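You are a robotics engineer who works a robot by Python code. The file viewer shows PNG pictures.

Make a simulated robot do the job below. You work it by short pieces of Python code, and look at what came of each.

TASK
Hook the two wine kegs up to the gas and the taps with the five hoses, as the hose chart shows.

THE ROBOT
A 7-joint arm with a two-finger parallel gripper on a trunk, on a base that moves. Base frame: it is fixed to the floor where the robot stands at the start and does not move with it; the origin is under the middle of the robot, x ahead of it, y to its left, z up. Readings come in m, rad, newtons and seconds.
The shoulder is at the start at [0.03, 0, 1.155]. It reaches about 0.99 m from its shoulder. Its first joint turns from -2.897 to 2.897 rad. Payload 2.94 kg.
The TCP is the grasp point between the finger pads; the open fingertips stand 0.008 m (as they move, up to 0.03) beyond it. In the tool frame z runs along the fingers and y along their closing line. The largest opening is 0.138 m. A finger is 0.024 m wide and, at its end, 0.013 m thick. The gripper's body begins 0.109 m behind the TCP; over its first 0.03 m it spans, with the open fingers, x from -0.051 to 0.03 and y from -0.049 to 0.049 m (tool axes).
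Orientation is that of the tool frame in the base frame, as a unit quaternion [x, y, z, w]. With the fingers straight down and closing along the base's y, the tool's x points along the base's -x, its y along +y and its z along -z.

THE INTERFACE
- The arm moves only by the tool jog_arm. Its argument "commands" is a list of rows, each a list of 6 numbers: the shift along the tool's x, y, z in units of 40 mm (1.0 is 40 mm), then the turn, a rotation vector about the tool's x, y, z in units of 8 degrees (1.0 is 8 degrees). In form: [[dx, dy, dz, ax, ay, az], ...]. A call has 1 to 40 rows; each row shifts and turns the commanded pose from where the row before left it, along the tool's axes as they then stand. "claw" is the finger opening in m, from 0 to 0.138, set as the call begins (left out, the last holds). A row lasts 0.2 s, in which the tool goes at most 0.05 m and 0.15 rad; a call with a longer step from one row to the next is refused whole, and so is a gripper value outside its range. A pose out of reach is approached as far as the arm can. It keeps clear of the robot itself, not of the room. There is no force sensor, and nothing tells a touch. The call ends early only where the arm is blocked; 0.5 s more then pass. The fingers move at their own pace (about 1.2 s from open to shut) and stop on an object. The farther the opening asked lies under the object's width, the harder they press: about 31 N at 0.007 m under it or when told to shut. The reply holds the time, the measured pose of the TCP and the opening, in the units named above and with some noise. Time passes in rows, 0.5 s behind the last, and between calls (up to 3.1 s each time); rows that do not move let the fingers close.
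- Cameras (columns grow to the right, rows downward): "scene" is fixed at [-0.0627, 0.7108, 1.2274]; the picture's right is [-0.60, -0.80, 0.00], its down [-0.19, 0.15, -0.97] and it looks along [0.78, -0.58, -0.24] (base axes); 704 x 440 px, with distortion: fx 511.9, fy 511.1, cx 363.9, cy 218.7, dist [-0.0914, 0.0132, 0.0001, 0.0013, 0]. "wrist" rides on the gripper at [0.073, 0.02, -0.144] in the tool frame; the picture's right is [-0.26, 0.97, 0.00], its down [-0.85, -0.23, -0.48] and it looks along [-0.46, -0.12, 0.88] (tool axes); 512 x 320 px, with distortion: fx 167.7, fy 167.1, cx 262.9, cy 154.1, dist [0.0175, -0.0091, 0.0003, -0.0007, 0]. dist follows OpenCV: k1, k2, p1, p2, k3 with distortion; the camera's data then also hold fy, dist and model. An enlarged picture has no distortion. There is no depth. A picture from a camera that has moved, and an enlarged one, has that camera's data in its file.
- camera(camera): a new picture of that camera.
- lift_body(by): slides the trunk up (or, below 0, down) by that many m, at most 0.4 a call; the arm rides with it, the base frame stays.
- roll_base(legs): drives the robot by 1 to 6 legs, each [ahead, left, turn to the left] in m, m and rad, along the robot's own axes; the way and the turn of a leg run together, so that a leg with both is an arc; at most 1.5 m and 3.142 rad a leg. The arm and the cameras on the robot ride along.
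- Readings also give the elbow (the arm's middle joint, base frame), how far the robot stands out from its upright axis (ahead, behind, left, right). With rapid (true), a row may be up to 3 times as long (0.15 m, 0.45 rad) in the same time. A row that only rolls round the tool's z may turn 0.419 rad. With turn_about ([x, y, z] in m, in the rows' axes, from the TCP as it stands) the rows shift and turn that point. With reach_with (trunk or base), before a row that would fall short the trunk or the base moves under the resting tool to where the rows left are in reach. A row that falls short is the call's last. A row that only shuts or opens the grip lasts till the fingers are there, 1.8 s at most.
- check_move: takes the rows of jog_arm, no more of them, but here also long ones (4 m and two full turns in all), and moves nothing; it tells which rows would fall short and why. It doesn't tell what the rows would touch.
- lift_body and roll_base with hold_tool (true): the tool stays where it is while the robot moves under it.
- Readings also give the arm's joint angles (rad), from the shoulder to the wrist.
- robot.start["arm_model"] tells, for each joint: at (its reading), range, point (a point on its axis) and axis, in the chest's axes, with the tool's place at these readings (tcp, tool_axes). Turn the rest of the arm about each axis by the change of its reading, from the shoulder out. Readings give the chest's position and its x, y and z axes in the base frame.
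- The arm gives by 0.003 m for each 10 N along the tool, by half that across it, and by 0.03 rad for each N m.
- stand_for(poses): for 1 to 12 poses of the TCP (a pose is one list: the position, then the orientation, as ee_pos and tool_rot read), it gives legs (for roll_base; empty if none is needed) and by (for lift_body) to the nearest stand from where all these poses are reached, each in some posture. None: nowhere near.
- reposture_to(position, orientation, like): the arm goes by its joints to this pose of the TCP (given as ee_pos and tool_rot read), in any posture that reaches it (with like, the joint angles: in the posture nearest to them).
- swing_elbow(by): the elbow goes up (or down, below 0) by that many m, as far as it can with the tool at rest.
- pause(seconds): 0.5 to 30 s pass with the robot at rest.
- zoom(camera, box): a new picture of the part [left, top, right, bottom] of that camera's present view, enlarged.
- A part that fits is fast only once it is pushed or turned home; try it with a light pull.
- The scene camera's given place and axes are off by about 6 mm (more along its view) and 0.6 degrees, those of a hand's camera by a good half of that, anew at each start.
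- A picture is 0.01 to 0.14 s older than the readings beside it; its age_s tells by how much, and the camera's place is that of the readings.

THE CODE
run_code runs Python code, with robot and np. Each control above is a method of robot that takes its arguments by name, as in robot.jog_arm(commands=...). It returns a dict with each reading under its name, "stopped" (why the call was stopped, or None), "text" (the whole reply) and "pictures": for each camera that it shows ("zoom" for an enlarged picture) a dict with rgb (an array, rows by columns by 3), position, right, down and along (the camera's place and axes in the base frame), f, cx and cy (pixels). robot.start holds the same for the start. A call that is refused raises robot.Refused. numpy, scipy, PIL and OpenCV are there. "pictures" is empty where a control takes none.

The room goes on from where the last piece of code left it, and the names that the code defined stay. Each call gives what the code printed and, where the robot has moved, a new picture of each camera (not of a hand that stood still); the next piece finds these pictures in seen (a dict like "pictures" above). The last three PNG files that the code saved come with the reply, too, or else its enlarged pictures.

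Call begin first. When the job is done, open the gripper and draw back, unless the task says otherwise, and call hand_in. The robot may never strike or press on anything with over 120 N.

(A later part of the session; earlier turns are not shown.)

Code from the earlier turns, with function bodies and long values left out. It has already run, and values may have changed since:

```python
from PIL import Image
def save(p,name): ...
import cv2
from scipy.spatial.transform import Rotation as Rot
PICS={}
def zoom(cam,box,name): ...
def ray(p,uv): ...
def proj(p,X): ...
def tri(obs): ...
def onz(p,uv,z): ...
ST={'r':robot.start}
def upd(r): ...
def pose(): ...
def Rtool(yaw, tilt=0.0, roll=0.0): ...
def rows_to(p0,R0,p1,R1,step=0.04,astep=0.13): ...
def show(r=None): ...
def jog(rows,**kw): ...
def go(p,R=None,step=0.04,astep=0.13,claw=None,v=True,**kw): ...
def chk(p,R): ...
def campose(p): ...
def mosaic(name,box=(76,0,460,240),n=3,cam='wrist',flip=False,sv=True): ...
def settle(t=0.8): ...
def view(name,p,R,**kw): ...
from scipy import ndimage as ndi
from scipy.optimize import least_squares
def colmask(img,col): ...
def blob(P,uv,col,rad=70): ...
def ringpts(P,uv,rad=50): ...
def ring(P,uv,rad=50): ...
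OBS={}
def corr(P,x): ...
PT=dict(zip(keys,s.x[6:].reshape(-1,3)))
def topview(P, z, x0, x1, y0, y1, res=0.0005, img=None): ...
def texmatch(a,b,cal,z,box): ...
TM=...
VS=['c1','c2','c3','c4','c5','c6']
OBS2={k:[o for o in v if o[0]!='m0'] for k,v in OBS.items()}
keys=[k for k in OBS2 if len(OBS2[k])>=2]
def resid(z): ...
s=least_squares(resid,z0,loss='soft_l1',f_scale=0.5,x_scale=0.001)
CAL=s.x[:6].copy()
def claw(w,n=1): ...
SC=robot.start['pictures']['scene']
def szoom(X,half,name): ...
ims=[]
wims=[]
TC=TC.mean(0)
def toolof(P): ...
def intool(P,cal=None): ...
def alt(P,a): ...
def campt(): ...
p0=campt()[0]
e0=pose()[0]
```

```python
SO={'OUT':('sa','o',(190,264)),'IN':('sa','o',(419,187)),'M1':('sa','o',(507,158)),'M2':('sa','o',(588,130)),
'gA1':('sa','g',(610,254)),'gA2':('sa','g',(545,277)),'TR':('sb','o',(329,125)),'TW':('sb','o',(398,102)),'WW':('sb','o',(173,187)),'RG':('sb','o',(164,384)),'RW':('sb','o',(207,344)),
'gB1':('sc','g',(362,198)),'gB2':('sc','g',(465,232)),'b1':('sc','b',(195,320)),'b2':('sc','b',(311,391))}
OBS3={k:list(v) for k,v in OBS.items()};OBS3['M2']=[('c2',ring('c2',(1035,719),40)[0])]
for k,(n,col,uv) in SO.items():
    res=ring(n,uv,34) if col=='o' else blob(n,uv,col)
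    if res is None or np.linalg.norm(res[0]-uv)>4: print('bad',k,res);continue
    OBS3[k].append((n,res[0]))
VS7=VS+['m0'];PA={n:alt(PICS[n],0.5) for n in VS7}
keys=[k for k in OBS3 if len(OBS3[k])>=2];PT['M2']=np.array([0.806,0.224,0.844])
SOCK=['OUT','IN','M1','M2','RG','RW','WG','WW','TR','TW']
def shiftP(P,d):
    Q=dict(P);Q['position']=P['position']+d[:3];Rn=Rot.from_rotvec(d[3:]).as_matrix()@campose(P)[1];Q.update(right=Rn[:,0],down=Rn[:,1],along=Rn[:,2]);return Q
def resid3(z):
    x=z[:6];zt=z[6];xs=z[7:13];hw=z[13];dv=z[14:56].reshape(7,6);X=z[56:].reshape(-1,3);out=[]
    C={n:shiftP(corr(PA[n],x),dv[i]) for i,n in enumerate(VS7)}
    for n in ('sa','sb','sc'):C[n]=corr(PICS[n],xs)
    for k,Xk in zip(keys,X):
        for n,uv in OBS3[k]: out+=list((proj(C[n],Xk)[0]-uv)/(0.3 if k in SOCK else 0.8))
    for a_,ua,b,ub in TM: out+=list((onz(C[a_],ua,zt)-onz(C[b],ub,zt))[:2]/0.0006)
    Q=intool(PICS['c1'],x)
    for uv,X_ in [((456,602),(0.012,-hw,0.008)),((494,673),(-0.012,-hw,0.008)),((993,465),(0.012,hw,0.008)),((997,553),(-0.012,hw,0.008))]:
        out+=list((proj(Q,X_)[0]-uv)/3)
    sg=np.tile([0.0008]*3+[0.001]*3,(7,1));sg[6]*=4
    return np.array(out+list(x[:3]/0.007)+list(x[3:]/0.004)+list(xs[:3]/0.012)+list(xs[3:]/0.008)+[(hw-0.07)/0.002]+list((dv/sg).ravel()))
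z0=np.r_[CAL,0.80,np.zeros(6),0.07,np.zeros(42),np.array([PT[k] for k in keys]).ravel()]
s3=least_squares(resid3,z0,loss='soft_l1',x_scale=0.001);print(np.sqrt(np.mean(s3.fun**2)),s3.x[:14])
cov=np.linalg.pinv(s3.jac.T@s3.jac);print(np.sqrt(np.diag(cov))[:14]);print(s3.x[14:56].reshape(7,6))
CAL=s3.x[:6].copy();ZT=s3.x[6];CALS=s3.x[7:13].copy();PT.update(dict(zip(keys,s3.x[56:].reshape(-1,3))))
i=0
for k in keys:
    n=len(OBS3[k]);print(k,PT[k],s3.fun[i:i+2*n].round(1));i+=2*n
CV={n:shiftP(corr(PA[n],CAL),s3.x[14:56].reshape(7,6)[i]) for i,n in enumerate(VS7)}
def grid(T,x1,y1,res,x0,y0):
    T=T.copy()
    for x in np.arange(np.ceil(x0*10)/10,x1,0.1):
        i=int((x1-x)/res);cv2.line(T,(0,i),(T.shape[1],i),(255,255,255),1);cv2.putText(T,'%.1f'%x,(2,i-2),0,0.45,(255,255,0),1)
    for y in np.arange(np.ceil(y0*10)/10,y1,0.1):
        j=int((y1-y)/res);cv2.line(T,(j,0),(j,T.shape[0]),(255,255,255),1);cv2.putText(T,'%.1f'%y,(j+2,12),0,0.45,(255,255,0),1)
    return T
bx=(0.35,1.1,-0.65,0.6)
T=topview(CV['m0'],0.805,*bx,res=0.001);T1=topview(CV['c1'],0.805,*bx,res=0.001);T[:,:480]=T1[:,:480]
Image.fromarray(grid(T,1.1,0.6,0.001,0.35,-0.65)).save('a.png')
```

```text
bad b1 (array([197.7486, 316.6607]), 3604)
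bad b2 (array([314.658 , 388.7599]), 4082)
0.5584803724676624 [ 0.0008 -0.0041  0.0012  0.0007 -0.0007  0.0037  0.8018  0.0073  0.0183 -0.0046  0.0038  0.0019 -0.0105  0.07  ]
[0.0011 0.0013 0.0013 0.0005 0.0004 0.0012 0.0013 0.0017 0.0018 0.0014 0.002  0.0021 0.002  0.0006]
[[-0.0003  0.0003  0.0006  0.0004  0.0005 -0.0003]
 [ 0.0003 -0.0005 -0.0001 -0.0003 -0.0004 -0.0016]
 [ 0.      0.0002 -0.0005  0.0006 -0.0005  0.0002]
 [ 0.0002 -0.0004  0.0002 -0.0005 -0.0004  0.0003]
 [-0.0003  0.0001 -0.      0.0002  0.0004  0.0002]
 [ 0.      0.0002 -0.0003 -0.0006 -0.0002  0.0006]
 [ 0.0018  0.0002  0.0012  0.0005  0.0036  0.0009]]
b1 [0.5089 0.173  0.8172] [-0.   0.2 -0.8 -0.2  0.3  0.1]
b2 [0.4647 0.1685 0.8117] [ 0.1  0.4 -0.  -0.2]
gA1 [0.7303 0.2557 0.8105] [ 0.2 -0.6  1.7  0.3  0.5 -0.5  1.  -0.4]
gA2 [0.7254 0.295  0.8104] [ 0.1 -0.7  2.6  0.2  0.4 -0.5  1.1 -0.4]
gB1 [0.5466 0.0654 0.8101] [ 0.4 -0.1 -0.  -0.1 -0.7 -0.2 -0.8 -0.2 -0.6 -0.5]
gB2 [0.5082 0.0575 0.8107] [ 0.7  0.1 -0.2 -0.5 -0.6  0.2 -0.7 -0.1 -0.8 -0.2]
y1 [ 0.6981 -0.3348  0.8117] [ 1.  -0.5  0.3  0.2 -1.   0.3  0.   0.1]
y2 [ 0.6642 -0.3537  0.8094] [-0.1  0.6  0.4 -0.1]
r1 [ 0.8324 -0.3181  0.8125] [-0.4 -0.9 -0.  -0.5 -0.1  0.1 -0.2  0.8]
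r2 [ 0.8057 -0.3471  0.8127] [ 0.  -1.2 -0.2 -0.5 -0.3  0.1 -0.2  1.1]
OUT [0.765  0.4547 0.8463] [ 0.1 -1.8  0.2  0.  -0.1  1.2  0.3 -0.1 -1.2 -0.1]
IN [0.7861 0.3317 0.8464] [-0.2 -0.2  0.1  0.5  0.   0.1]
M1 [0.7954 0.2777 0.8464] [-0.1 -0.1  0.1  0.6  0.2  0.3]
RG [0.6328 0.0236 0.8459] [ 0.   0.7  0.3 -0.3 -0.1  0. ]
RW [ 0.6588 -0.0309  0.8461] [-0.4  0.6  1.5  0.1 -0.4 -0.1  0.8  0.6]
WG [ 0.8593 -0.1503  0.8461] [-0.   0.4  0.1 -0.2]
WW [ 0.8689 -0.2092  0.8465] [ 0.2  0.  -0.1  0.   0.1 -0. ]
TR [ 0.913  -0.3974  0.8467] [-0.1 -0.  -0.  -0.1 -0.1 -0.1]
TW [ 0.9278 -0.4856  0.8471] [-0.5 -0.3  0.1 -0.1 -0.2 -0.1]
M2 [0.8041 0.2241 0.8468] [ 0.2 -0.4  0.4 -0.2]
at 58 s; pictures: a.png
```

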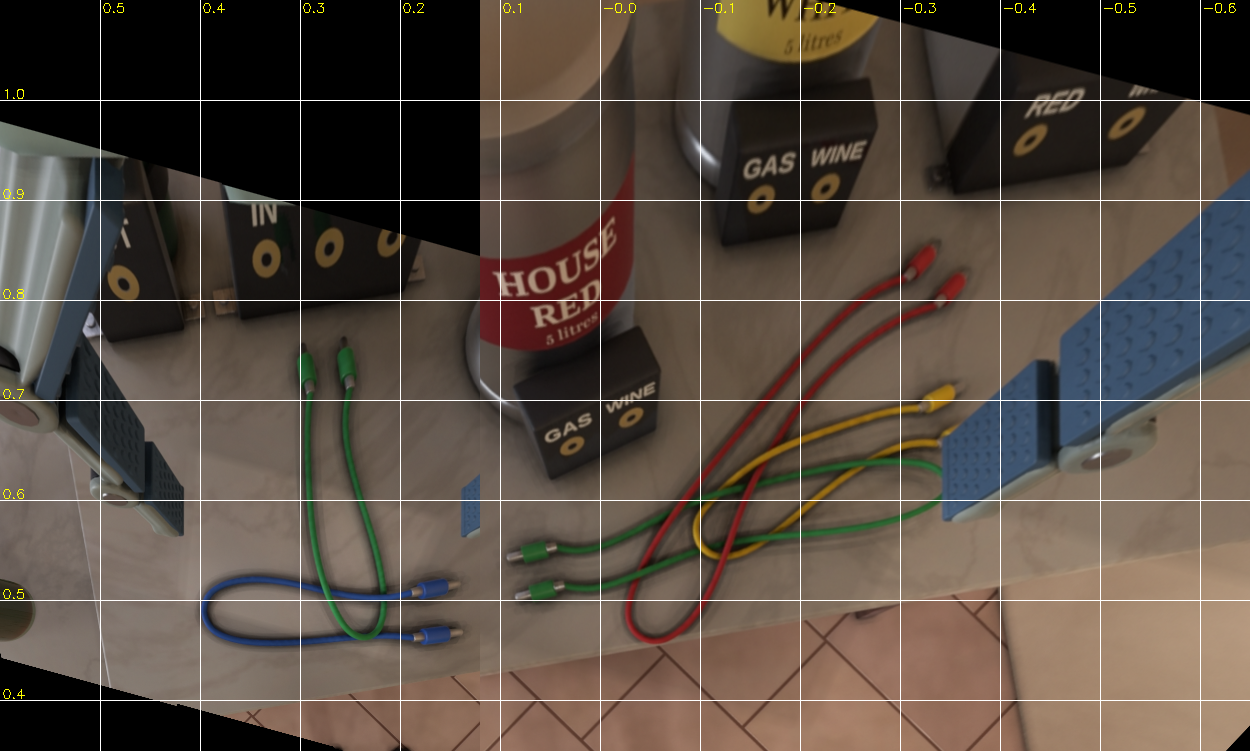

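```python
AM=robot.start['arm_model']
def fk(q,chest=None,axes=None,links=False):
    T=np.eye(4);pts=[]
    for i in range(7):
        a=np.array(AM['axis'][i]);a=a/np.linalg.norm(a);p=np.array(AM['point'][i])
        pts.append(T[:3,:3]@p+T[:3,3])
        Rm=Rot.from_rotvec(a*(q[i]-AM['at'][i])).as_matrix();M=np.eye(4);M[:3,:3]=Rm;M[:3,3]=p-Rm@p;T=T@M
    p=T[:3,:3]@np.array(AM['tcp'])+T[:3,3];Rm=T[:3,:3]@np.array(AM['tool_axes']).T
    if chest is not None:
        A=np.array(axes).T;p=A@p+chest;Rm=A@Rm;pts=[A@x+chest for x in pts]
    return (p,Rot.from_matrix(Rm),np.array(pts)) if links else (p,Rot.from_matrix(Rm))
def fkr(r=None,**k):
    r=r or ST['r'];return fk(r['joint angles'],np.array(r['chest position']),r['chest axes'],**k)
print(fkr()[0],pose()[0],(fkr()[1].inv()*pose()[1]).as_rotvec())
ims=[]
for n,k in [('c4','gB1'),('c2','gA2'),('c6','y2'),('c3','b1')]:
    c=PT[k];T=topview(CV[n],c[2],c[0]-0.035,c[0]+0.035,c[1]-0.035,c[1]+0.035,res=0.0002)[:350,:350]
    ims.append(T)
Image.fromarray(np.hstack(ims)).save('a.png')
# ring sizes
SY={'OUT':9.5,'IN':9.5,'M1':9.5,'M2':9.5,'RG':25.5,'RW':25.5,'WG':9.3,'WW':9.3,'TR':9.5,'TW':9.5}
def hv(y): return np.array([np.cos(np.radians(y)),np.sin(np.radians(y)),0])
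def onplane(P,uv,X,n):
    o,d=ray(P,uv);return o+d*((X-o)@n)/(d@n)
for n,k in [('c2','OUT'),('c3','OUT'),('c3','M1'),('c1','IN'),('c6','RG'),('c6','WG'),('c5','WW')]:
    uv=proj(CV[n],PT[k])[0];c=ringpts(n,uv,60);W=np.array([onplane(CV[n],u,PT[k],hv(SY[k])) for u in c[::4]])-PT[k]
    e=cv2.fitEllipse((np.stack([W@hv(SY[k]+90),W[:,2]],1)*1000).astype(np.float32));print(n,k,np.round(e[0],2),np.round(e[1],2),round(e[2]))
for k in SOCK:
    p=PT[k]-0.022*hv(SY[k])+[0,0,0.024];print(k,robot.stand_for(poses=[list(map(float,p))+list(map(float,Rtool(SY[k],15).as_quat()))])['text'].replace('\n','; '))
T=topview(CV['c2'],0.0,-0.4,0.9,-1.1,0.6,res=0.002);Image.fromarray(grid(T,0.9,0.6,0.002,-0.4,-1.1)).save('b.png')
```

```text
[ 0.4227 -0.0462  1.1727] [ 0.4217 -0.048   1.1712] [ 0.0015 -0.0002 -0.0013]
c2 OUT [-0.24 -0.63] [24.01 24.3 ] 47
c3 OUT [-0.   -0.22] [24.15 24.45] 70
c3 M1 [ 0.02 -0.39] [24.17 24.4 ] 85
c1 IN [-0.06 -0.29] [24.26 24.36] 80
c6 RG [-0.   -0.28] [23.96 24.63] 53
c6 WG [ 0.1  -0.31] [24.03 24.23] 67
c5 WW [-0.16 -0.34] [24.19 24.31] 36
OUT legs: [[0.15, 0.15, 0.0]]; by: 0.0
IN legs: [[0.15, 0.075, 0.0]]; by: 0.0
M1 legs: [[0.15, 0.075, 0.0]]; by: 0.0
M2 legs: [[0.15, 0.075, 0.0]]; by: 0.0
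RG legs: []; by: 0.0
RW legs: []; by: 0.0
WG legs: [[0.225, 0.0, 0.0]]; by: 0.0
WW legs: [[0.225, 0.0, 0.0]]; by: 0.0
TR legs: [[0.3, -0.15, 0.0]]; by: 0.0
TW legs: [[0.3, -0.3, 0.0]]; by: 0.0
at 58 s; pictures: scene, wrist, a.png, b.png
```

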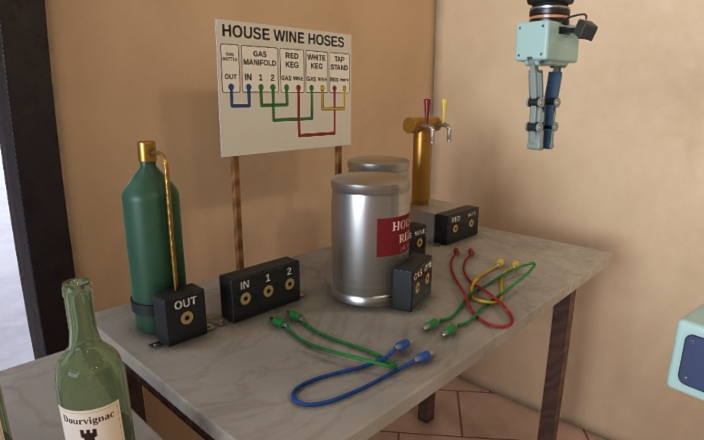

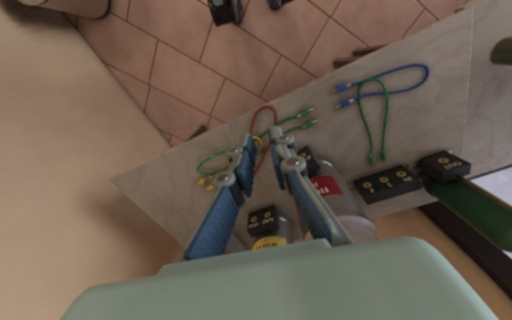

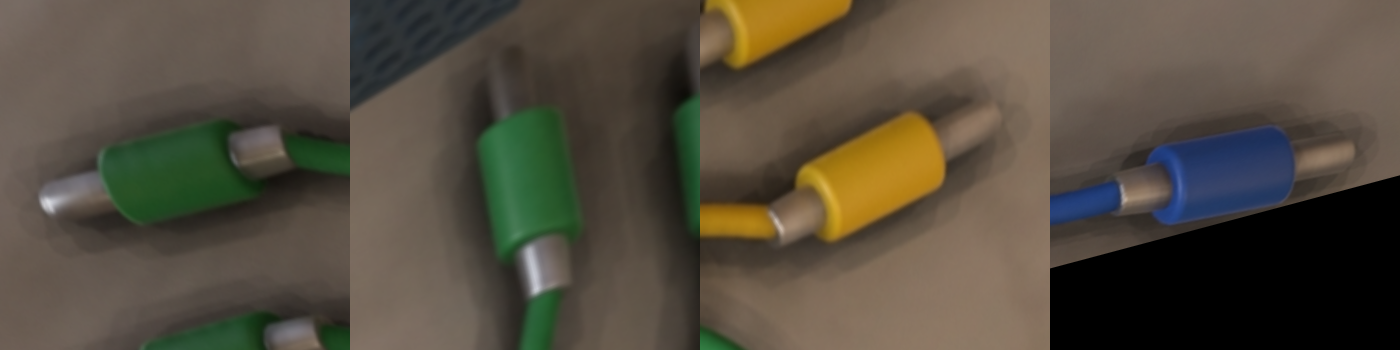

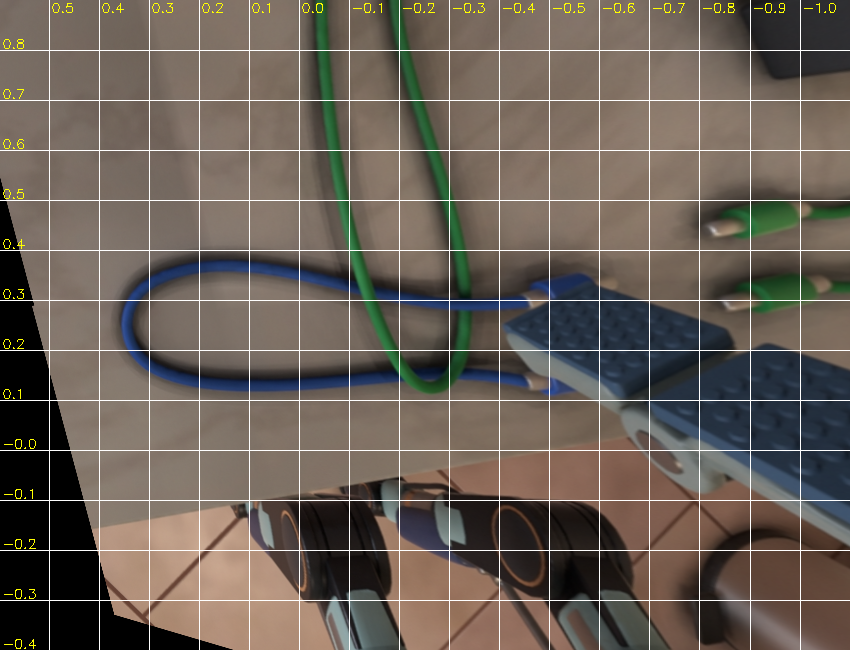

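```python
TY=9.5
def uv_(X): X=np.array(X);return np.array([X@hv(TY),X@hv(TY+90),X[2]])
def xy_(u,v,z=0): return u*hv(TY)+v*hv(TY+90)+[0,0,z]
for uv in [(110,232),(365,548),(140,20),(90,66)]: print('floor',uv_(onz(CV['m0'],uv,0)))
for uv in [(128,671),(720,372),(1470,5)]: print('edge',uv_(onz(CV['m0'],uv,ZT)))
for uv in [(1172,5),(1232,560),(20,500),(840,15)]: print('edge',uv_(onz(CV['c1'],uv,ZT)))
for k in PT: print(k,uv_(PT[k]))
def base_to(u,v,hd=TY,**kw):
    x,y,h=ST['r']['robot x, y, heading'];T=xy_(u,v);d=T[:2]-[x,y]
    a=np.cos(h)*d[0]+np.sin(h)*d[1];l=-np.sin(h)*d[0]+np.cos(h)*d[1];dh=np.radians(hd)-h
    legs=[[float(a),float(l),0.0]]
    if abs(dh)>0.03: legs.append([0,0,float(dh)])
    r=upd(robot.roll_base(legs=legs,**kw));print(r['stopped'],r['robot x, y, heading'],uv_(r['robot x, y, heading'][:2]+[0]));return r
r=base_to(0.12,0.05);show(settle());print(ST['r']['text'])
```

```text
floor [-0.1338 -1.0849  0.    ]
floor [ 0.5505 -1.0752  0.    ]
floor [-0.3226 -0.7995  0.    ]
floor [-0.3154 -0.9198  0.    ]
edge [ 0.4475 -0.7739  0.8018]
edge [ 0.4374 -0.1319  0.8018]
edge [0.4357 0.3708 0.8018]
edge [0.4891 0.4171 0.8018]
edge [0.7295 0.4196 0.8018]
edge [ 0.4439 -0.1179  0.8018]
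edge [0.4421 0.3092 0.8018]
b1 [0.5305 0.0867 0.8172]
b2 [0.4861 0.0895 0.8117]
gA1 [0.7624 0.1316 0.8105]
gA2 [0.7641 0.1713 0.8104]
gB1 [ 0.5499 -0.0258  0.8101]
gB2 [ 0.5107 -0.0272  0.8107]
y1 [ 0.6333 -0.4455  0.8117]
y2 [ 0.5967 -0.4585  0.8094]
r1 [ 0.7685 -0.4511  0.8125]
r2 [ 0.7373 -0.4753  0.8127]
OUT [0.8295 0.3222 0.8463]
IN [0.83   0.1974 0.8464]
M1 [0.8304 0.1426 0.8464]
RG [ 0.628  -0.0812  0.8459]
RW [ 0.6447 -0.1392  0.8461]
WG [ 0.8227 -0.2901  0.8461]
WW [ 0.8225 -0.3498  0.8465]
TR [ 0.8348 -0.5426  0.8467]
TW [ 0.835  -0.6321  0.8471]
M2 [0.8301 0.0883 0.8468]
None [0.1055, 0.0675, 0.169] [0.1152 0.0492 0.    ]
t 61.2 p [0.5265, 0.0911, 1.1726] yaw 9.3 tilt -0.1 roll -0.2 w 0.0182 q [0.271, 0.044, 0.161, 1.82, -0.01, 1.278, -0.106] stop None
clock: 61.2
ee_pos: [0.5265, 0.0911, 1.1726]
tool_rot: [-0.081, 0.997, -0.002, -0.001]
gripper_width: 0.0182
joint angles: [0.271, 0.044, 0.161, 1.82, -0.01, 1.278, -0.106]
elbow: [0.1828, 0.0752, 1.5131]
trunk travel left (down, up): [-0.375, 0.079]
robot x, y, heading: [0.1056, 0.0675, 0.169]
stands out: [0.473, 0.283, 0.283, 0.283]
chest position: [0.1031, 0.0693, 1.1541]
chest axes: [[0.9868, 0.1617, 0.0], [-0.1617, 0.9868, 0.0], [0.0, 0.0, 1.0]]
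at 61 s; pictures: scene, wrist
```

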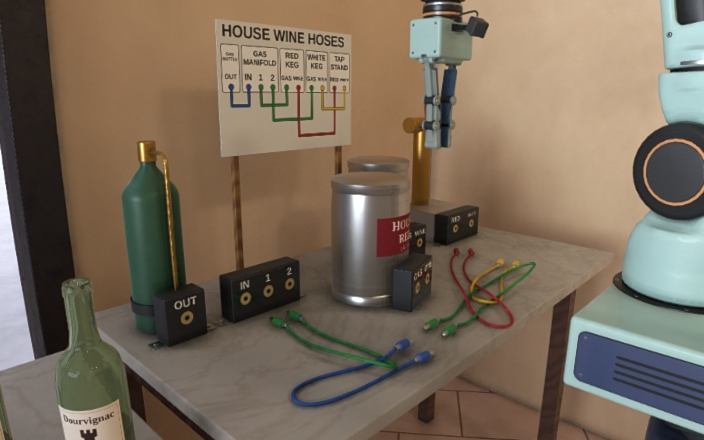

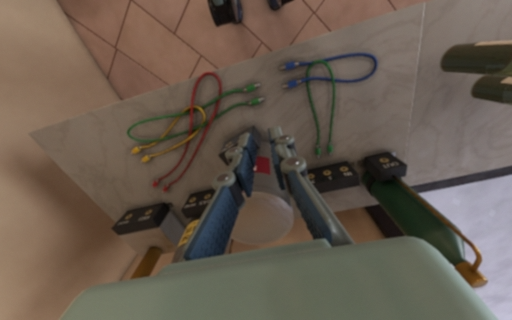

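```python
LOG=[]
CMD={'p':None,'R':None}
def resync():
    pf,Rf=fkr();pe,Re=pose();pc,Rc=campt()
    CMD['p']=(pe+pc)/2;CMD['R']=Rot.from_quat([Re.as_quat(),Rc.as_quat()]).mean()
def mv(p=None,R=None,step=0.03,astep=0.12,via=(),st=0.8,v=True,**kw):
    p0,R0=CMD['p'],CMD['R'];rows=[]
    for pp,RR in list(via)+[(p,R)]:
        pp=p0 if pp is None else np.array(pp,float);RR=R0 if RR is None else RR
        rows+=rows_to(p0,R0,pp,RR,step,astep);p0,R0=pp,RR
    r=jog(rows,**kw);CMD['p'],CMD['R']=p0,R0
    if st: settle(st)
    if r['stopped']: print(r['text']);resync()
    if st and v: rep()
    return r
def rep():
    r=ST['r'];pf,Rf=fkr();pe,Re=pose();pc,Rc=campt()
    LOG.append(dict(q=r['joint angles'],cmd=CMD['p'].copy(),pf=pf,pe=pe,pc=pc,Rf=Rf,Re=Re,Rc=Rc,Rcmd=CMD['R']))
    f=lambda x:str((x*1000).round(1))
    print('t',r['clock'],'cmd',CMD['p'],'| ee',f(pe-CMD['p']),'cam',f(pc-CMD['p']),'fk',f(pf-CMD['p']),'| rot',f((Rc*CMD['R'].inv()).as_rotvec()),'w',r['gripper_width'],'q',np.round(r['joint angles'],2))
TILT=15;ZP=0.8107
def gpose(c,yaw,tilt=TILT,s=0.012,h=0.0235):
    return np.array(c)-s*hv(yaw)+[0,0,h],Rtool(yaw,tilt)
def wz(X,half,name,sv=True):
    P0=corr(robot.camera(camera='wrist')['pictures']['wrist'],CAL);uv=proj(P0,X)[0]
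    u=np.clip(uv[0],half*1.6,512-half*1.6);v=np.clip(uv[1],half,320-half)
    P=robot.zoom(camera='wrist',box=[int(round(x)) for x in (u-half*1.6,v-half,u+half*1.6,v+half)])['pictures']['zoom']
    P=dict(P);P['tool']=pose();P['cmd']=(CMD['p'].copy(),CMD['R']);P['fk']=fkr();PICS[name]=P
    if sv: save(P,name+'.png')
    return P
def best(P):
    return corr(alt(P,0.5),CAL)
resync()
p,R=gpose(PT['gB2'],100)
mv(xy_(0.49,-0.03,1.10),Rtool(60,5),claw=0.027)
mv(p+[0,0,0.10],R)
mv(p+[0,0,0.035],R)
P=wz(PT['gB2'],30,'h0');c=PT['gB2']
T=topview(best(P),ZP,c[0]-0.05,c[0]+0.05,c[1]-0.05,c[1]+0.05,res=0.0002);Image.fromarray(T).save('a.png')
```

```text
t 64.2 cmd [0.4882 0.0513 1.1   ] | ee [ 1.3 -0.9 -1.2] cam [ 0.4  0.6 -0.4] fk [ 2.3  0.7 -0.7] | rot [2.8 2.2 1.8] w 0.0268 q [ 0.35 -0.02  0.06  2.11  0.1   1.02 -1.22]
t 66.6 cmd [0.5102 0.0457 0.9342] | ee [ 1.2 -1.8 -1.8] cam [ 1.2 -0.3 -1.9] fk [ 0.9 -0.1 -1.2] | rot [-0.7 -1.5 -3.9] w 0.0268 q [ 0.52  0.43  0.13  2.13  0.29  0.71 -2.21]
t 68.4 cmd [0.5102 0.0457 0.8692] | ee [ 0.8 -1.5  0.9] cam [-0.6  0.8  1.1] fk [0.9 0.3 0.6] | rot [-0.2 -1.1 -4.1] w 0.0268 q [ 0.53  0.58  0.15  2.14  0.3   0.55 -2.26]
at 68 s; pictures: scene, wrist, h0.png, a.png
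```

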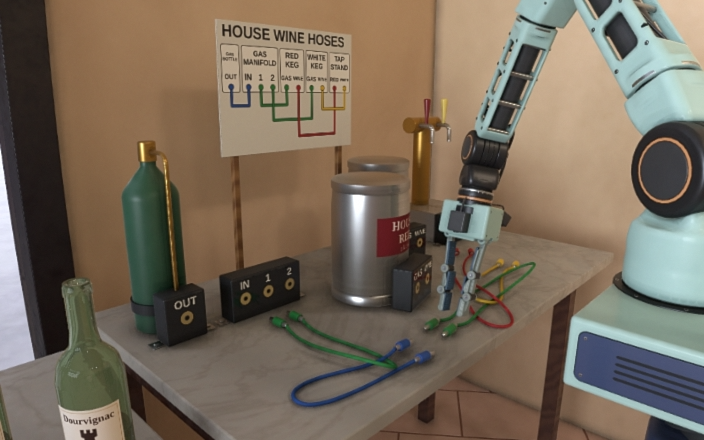

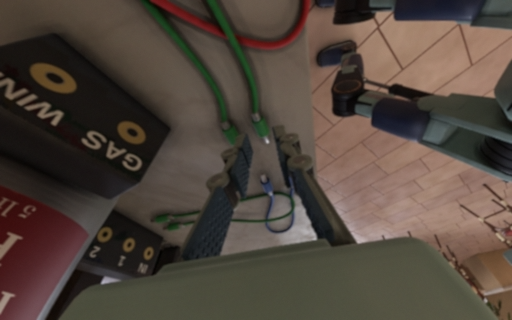

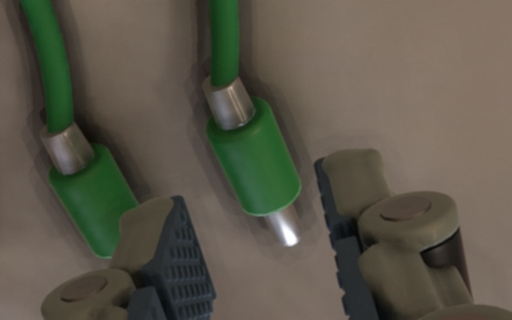

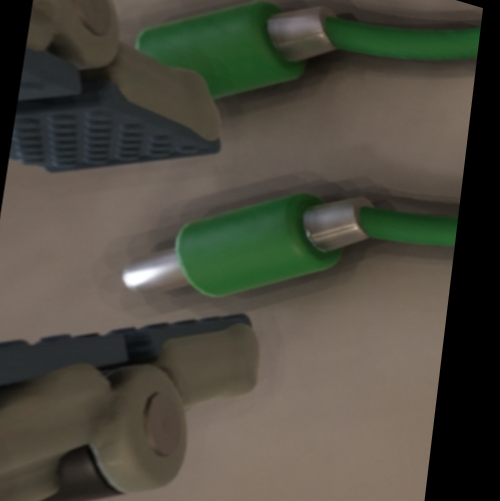

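```python
DIM=dict(r=0.0088,L=0.025,pin=0.014,pr=0.004,fl=0.010,fr=0.005,fil=0.0012)
def axis_(yaw,pitch): return np.cos(np.radians(pitch))*hv(yaw)+[0,0,np.sin(np.radians(pitch))]
def circ(c,a,r,n=72):
    e1=np.cross(a,[0.01,0.02,1.]);e1/=np.linalg.norm(e1);e2=np.cross(a,e1);t=np.linspace(0,2*np.pi,n,endpoint=False)[:,None]
    return c+r*(np.cos(t)*e1+np.sin(t)*e2)
def barrel(c,a,r=None,L=None):
    r=r or DIM['r'];L=L or DIM['L'];f=DIM['fil'];out=[]
    for sg in (-1,1):
        for th in (0,0.5,1.05,1.571): out.append(circ(c+sg*a*(L/2-f+f*np.sin(th)),a,r-f+f*np.cos(th)))
    return np.vstack(out)
def pinpts(c,a):
    L=DIM['L'];return np.vstack([circ(c+a*L/2,a,DIM['pr']),circ(c+a*(L/2+DIM['pin']-0.001),a,DIM['pr']),circ(c+a*(L/2+DIM['pin']),a,DIM['pr']-0.001)])
def ferpts(c,a):
    L=DIM['L'];return np.vstack([circ(c-a*L/2,a,DIM['fr']),circ(c-a*(L/2+DIM['fl']),a,DIM['fr'])])
def overlay(P,plugs=(),socks=(),S=2,crop=None,pts=(),gain=1.0):
    im=cv2.resize((P['rgb'].astype(np.float32)*gain).clip(0,255).astype(np.uint8),None,fx=S,fy=S,interpolation=cv2.INTER_CUBIC)
    def draw(X,col,hull=True):
        uv=((proj(P,X)+0.5)*S-0.5).astype(np.float32)
        if hull: uv=cv2.convexHull(uv)[:,0]
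        cv2.polylines(im,[(uv*16).astype(np.int32)],True,col,1,cv2.LINE_AA,4)
    for c,a in plugs:
        draw(barrel(c,a),(255,0,255));draw(pinpts(c,a),(0,255,255));draw(ferpts(c,a),(0,255,255))
    for c,a in socks:
        draw(circ(c,a,0.012),(255,255,255));draw(circ(c,a,0.0044),(255,255,255))
    for X in pts:
        uv=(proj(P,X)[0]+0.5)*S-0.5;cv2.drawMarker(im,(int(round(uv[0])),int(round(uv[1]))),(255,0,0),cv2.MARKER_CROSS,12,1)
    return im
def chroma(img,col):
    im=cv2.GaussianBlur(img.astype(np.float32),(0,0),0.7);R_,G_,B_=im[...,0],im[...,1],im[...,2];s=R_+G_+B_+15
    return {'g':(G_-R_)/s,'b':(B_-R_)/s,'r':(R_-G_)/s,'y':(np.minimum(R_,G_*1.35)-B_)/s}[col]
def bmask(P,uv,col):
    ch=chroma(P['rgb'],col);u,v=int(uv[0]),int(uv[1])
    hi=np.median(ch[max(0,v-3):v+4,max(0,u-3):u+4]);lo={'g':-0.05,'b':-0.08,'r':0.06,'y':0.10}[col]
    m=ndi.binary_opening(ch>(hi+lo)/2,iterations=1);lab,n=ndi.label(m);k=lab[v,u]
    return lab==k if k else None
def fitplug(views,c0,yaw0,col,pitch0=0,zsig=0.0005,psig=2.0,dims=False,ysig=30):
    D=[];ang=np.linspace(0,2*np.pi,48,endpoint=False);U=np.stack([np.cos(ang),np.sin(ang)],1)
    for P in views:
        a=axis_(yaw0,pitch0);m=bmask(P,proj(P,c0+a*0.003)[0],col)
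        hull=cv2.convexHull(proj(P,barrel(c0,a,DIM['r']+0.006,DIM['L']+0.013)).astype(np.int32));lim=np.zeros(m.shape,np.uint8);cv2.fillConvexPoly(lim,hull,1);m=m&(lim>0)
        ys,xs=np.nonzero(m);D.append((np.stack([xs,ys],1)@U.T).max(0)+0.3)
    def res(z):
        a=axis_(z[3],z[4]);X=barrel(z[:3],a,*(z[5:7] if dims else (None,None)));out=[]
        for P,d in zip(views,D): out+=list((proj(P,X)@U.T).max(0)-d)
        return np.array(out+[(z[2]-c0[2])/zsig*3,(z[4]-pitch0)/psig*3,(z[3]-yaw0)/ysig*3])
    z0=np.r_[c0,yaw0,pitch0,[DIM['r'],DIM['L']] if dims else []]
    s=least_squares(res,z0,loss='soft_l1',f_scale=1.0,x_scale=[0.001]*3+[1,1]+([0.001]*2 if dims else []))
    print('fit',s.x,'rms %.2f'%np.sqrt(np.mean(s.fun**2)));return s.x
Ph=best(PICS['h0']);Ps=corr(PICS['sc'],CALS)
z=fitplug([Ph],PT['gB2'],103,'g',dims=True)
z2=fitplug([Ph,Ps,CV['c4'],CV['c2']],PT['gB2'],103,'g',dims=True,zsig=0.01,psig=10)
DIM['r'],DIM['L']=z[5:7]
Image.fromarray(overlay(Ph,[(z[:3],axis_(z[3],z[4]))],S=3)).save('a.png')
Image.fromarray(overlay(Ps,[(z2[:3],axis_(z2[3],z2[4]))],S=3)[400:950,900:1700]).save('b.png')
```

```text
fit [  0.5092   0.0552   0.8107 104.798    0.2282   0.0078   0.0237] rms 0.73
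fit [  0.5092   0.0568   0.8089 104.6045  -2.1743   0.008    0.0237] rms 1.42
at 68 s; pictures: a.png, b.png
```

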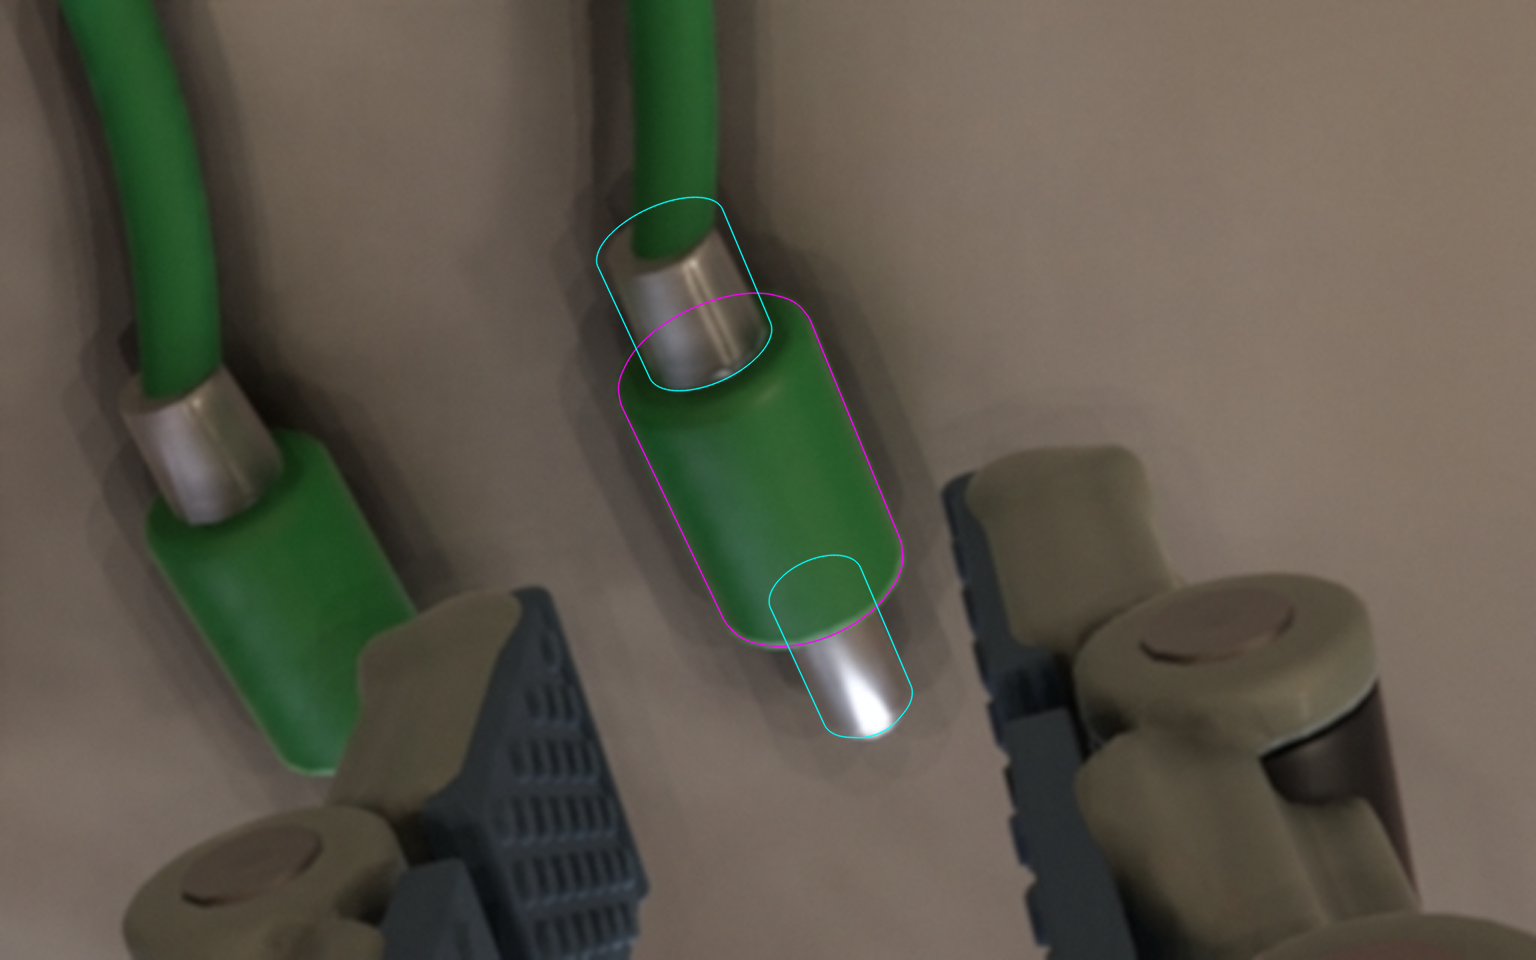

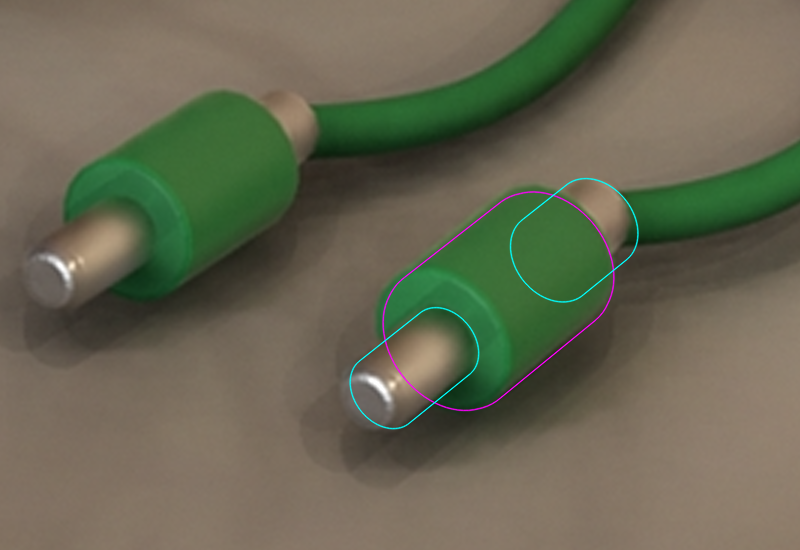

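```python
DIM.update(r=0.008,L=0.024,pin=0.0145,pr=0.0038,fr=0.0046,fl=0.010);ZP=0.8094
def gpose(c,yaw,tilt=TILT,s=0.011,h=0.0245):
    return np.array(c)-s*hv(yaw)+[0,0,h],Rtool(yaw,tilt)
def cmdcam(P):
    # camera pose from the commanded position and the measured turn
    Q=dict(P);Rt=toolof(P)[1];Q['position']=P['cmd'][0]+Rt.apply(TC[:3]);return corr(Q,CAL)
z=fitplug([cmdcam(PICS['h0'])],[0.509,0.056,ZP],104,'g',zsig=0.01)
z=fitplug([cmdcam(PICS['h0'])],[0.509,0.056,ZP],104,'g',zsig=0.0002)
p,R=gpose(z[:3],z[3]);G=(p,R,z)
mv(p+[0,0,0.03],R,st=0);mv(p+[0,0,0.005],R,step=0.008)
P=wz(z[:3],27,'h1');Image.fromarray(overlay(cmdcam(P),[(z[:3],axis_(z[3],z[4]))])).save('a.png')
P=szoom(z[:3]+[0,0,0.005],37,'s')
```

```text
fit [  0.5092   0.0576   0.8066 104.8032   0.1829] rms 0.73
fit [  0.5092   0.0558   0.8094 104.1908  -3.0841] rms 1.16
t 71.1 cmd [0.5119 0.0451 0.8389] | ee [ 1.1 -1.1  0.4] cam [0.7 2.3 0.3] fk [1.4 0.8 0.3] | rot [-1.6 -2.5 -2.9] w 0.0268 q [ 0.54  0.67  0.16  2.1   0.27  0.51 -2.31]
at 71 s; pictures: scene, wrist, h1.png, a.png, s.png
```

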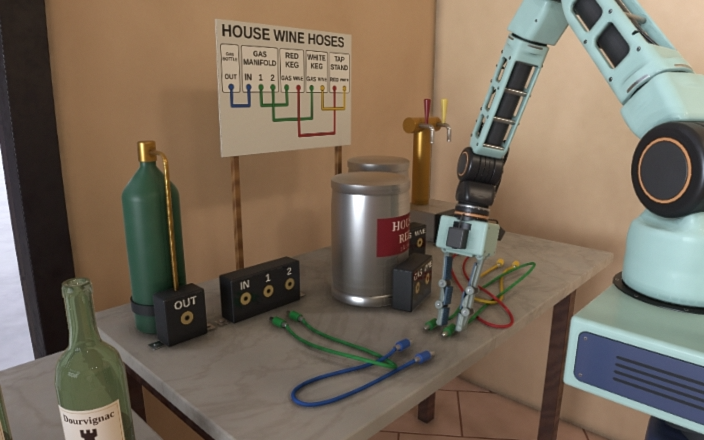

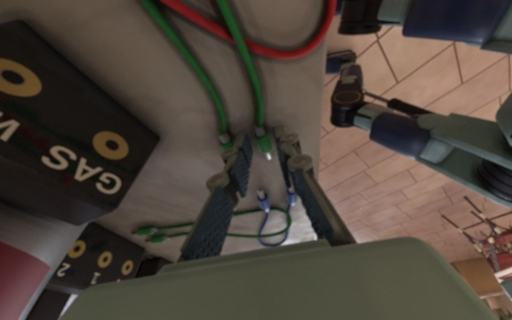

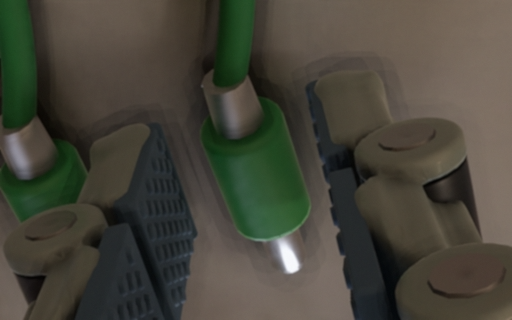

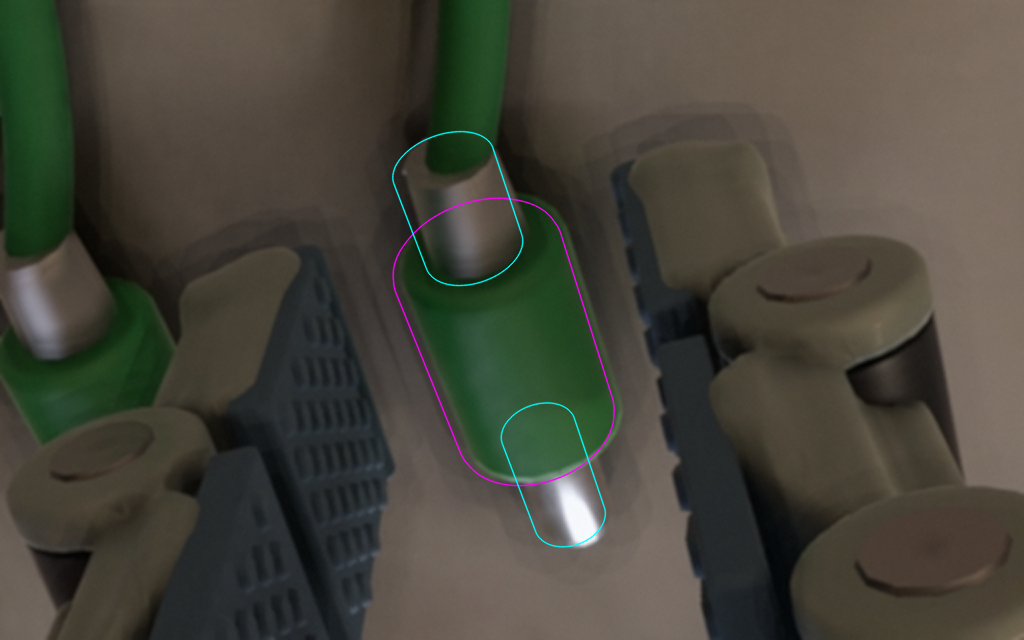

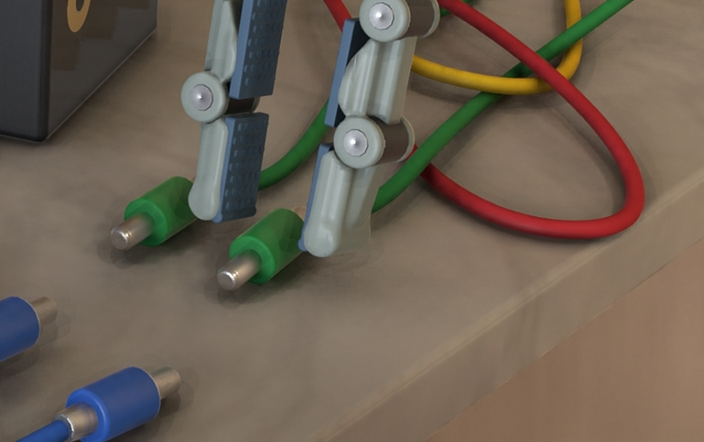

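```python
def padpts(p,R,w,zt=0.0297):
    return [p+R.apply([x,sg*w/2,zz]) for sg in (-1,1) for x in (-0.012,0.012) for zz in (zt,zt-0.035)]
Ps=corr(PICS['s'],CALS);Ph=cmdcam(PICS['h1'])
pp=padpts(CMD['p'],CMD['R'],0.0285)
zz=fitplug([Ph],G[2][:3],104,'g',zsig=0.01)
zs=fitplug([Ph,corr(PICS['sc'],CALS)],G[2][:3],104,'g',zsig=0.01,psig=10)
Image.fromarray(overlay(Ps,[(zs[:3],axis_(zs[3],zs[4]))],S=4,pts=pp)[300:1250,400:1800]).save('a.png')
Image.fromarray(overlay(Ph,[(zs[:3],axis_(zs[3],zs[4]))],S=2,pts=pp)).save('b.png')
```

```text
fit [  0.5084   0.0567   0.8075 104.5024   0.2381] rms 1.00
fit [  0.5086   0.0561   0.8086 104.2331  -2.2693] rms 2.49
at 71 s; pictures: a.png, b.png
```

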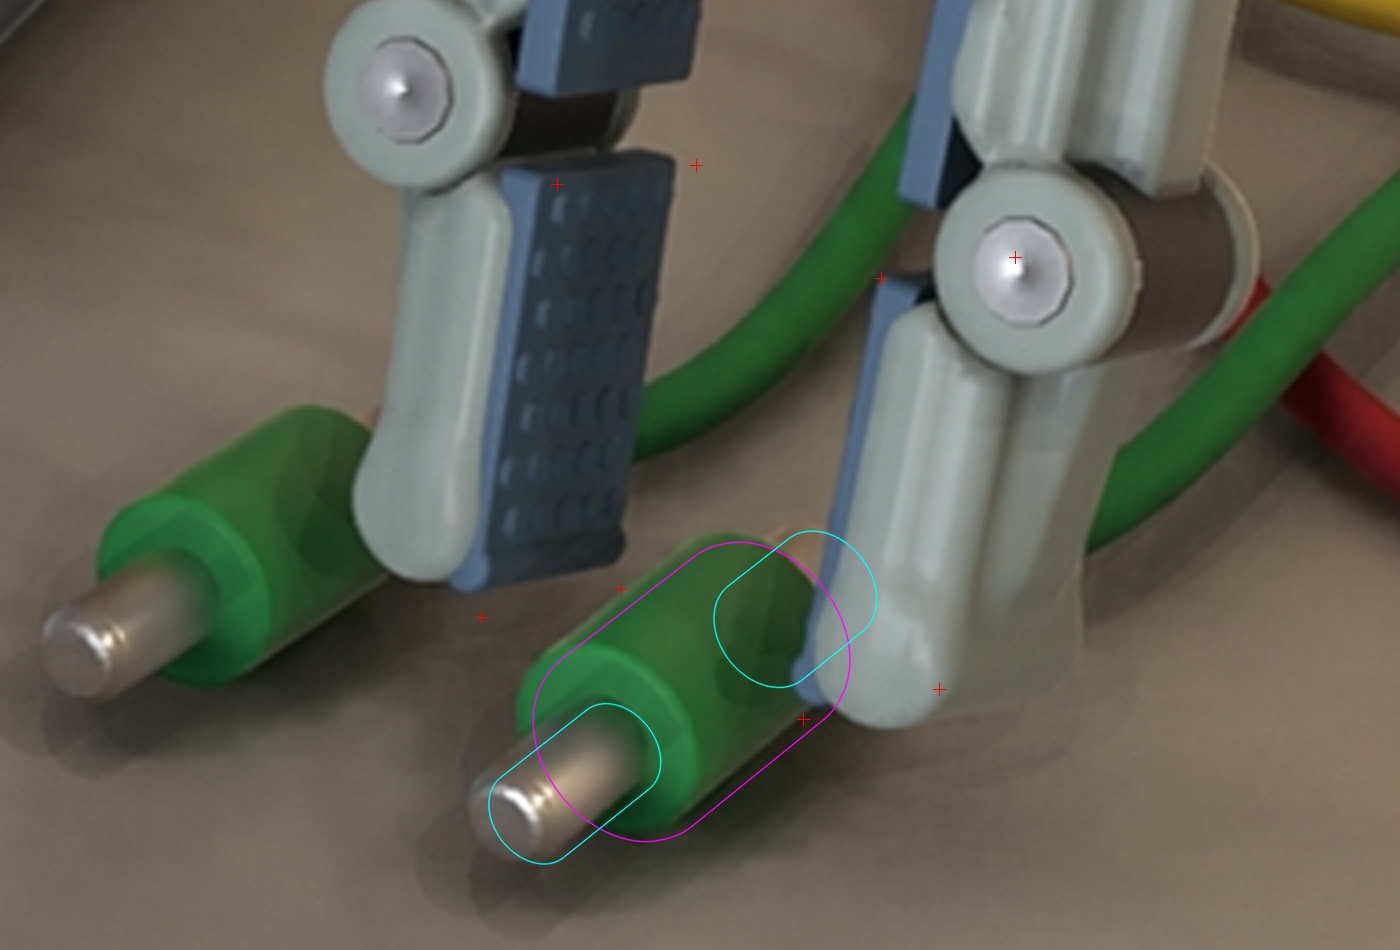

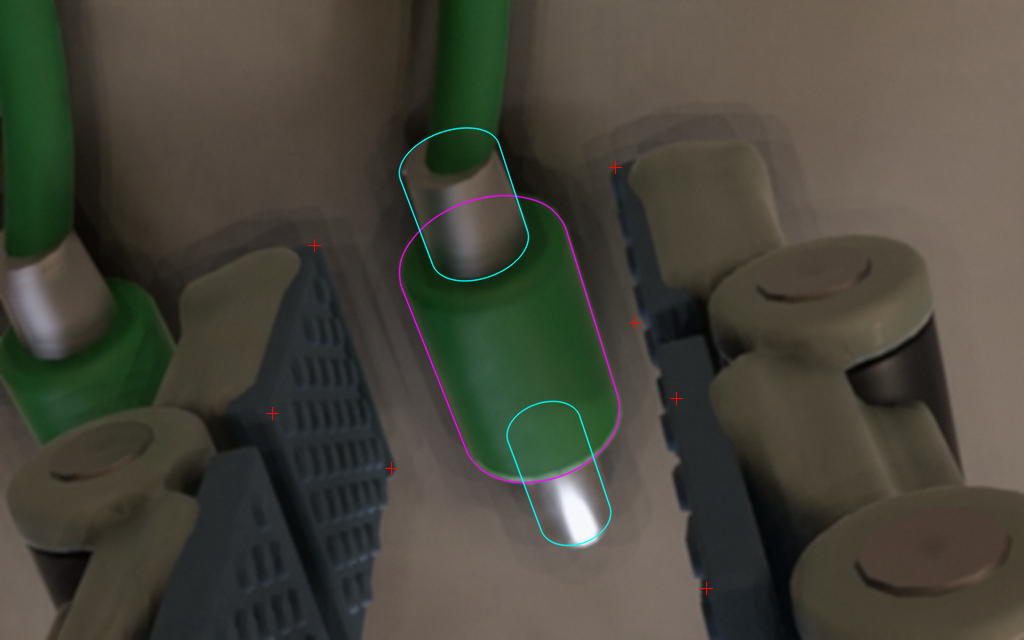

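```python
ZP=0.8086
p,R=gpose([0.5085,0.0563,ZP],104.4,h=0.0243)
mv(p,R,step=0.004)
claw(0.005);r=settle(0.6);rep()
P=wz(p+R.apply([0,0,0.03]),27,'g0',sv=False)
mv(p+[0,0,0.035],R,step=0.01)
P=wz(CMD['p']+R.apply([0,0,0.03]),27,'g1',sv=False)
Image.fromarray(np.hstack([overlay(PICS['g0'],S=1.5),overlay(P,S=1.5)])).save('a.png')
P=szoom(CMD['p']+R.apply([0,0,0.02]),37,'s')
```

```text
t 72.5 cmd [0.5112 0.0456 0.8329] | ee [ 0.2 -1.  -0.4] cam [-0.2  1.1 -0.1] fk [ 0.4  1.1 -0.8] | rot [-1.5 -2.  -5.6] w 0.0268 q [ 0.54  0.69  0.16  2.1   0.27  0.49 -2.31]
t 73.9 cmd [0.5112 0.0456 0.8329] | ee [ 0.3 -1.  -0.4] cam [ 0.3  1.2 -0.3] fk [ 1.3  0.5 -1. ] | rot [ 0.2 -1.2  1. ] w 0.0159 q [ 0.54  0.69  0.16  2.1   0.26  0.49 -2.31]
t 75.9 cmd [0.5112 0.0456 0.8679] | ee [ 0.6  1.2 -0.9] cam [-1.   3.1  0.4] fk [ 1.   1.9 -0.4] | rot [-1.1 -1.3  0.8] w 0.0159 q [ 0.54  0.6   0.17  2.11  0.26  0.57 -2.28]
at 76 s; pictures: scene, wrist, a.png, s.png
```

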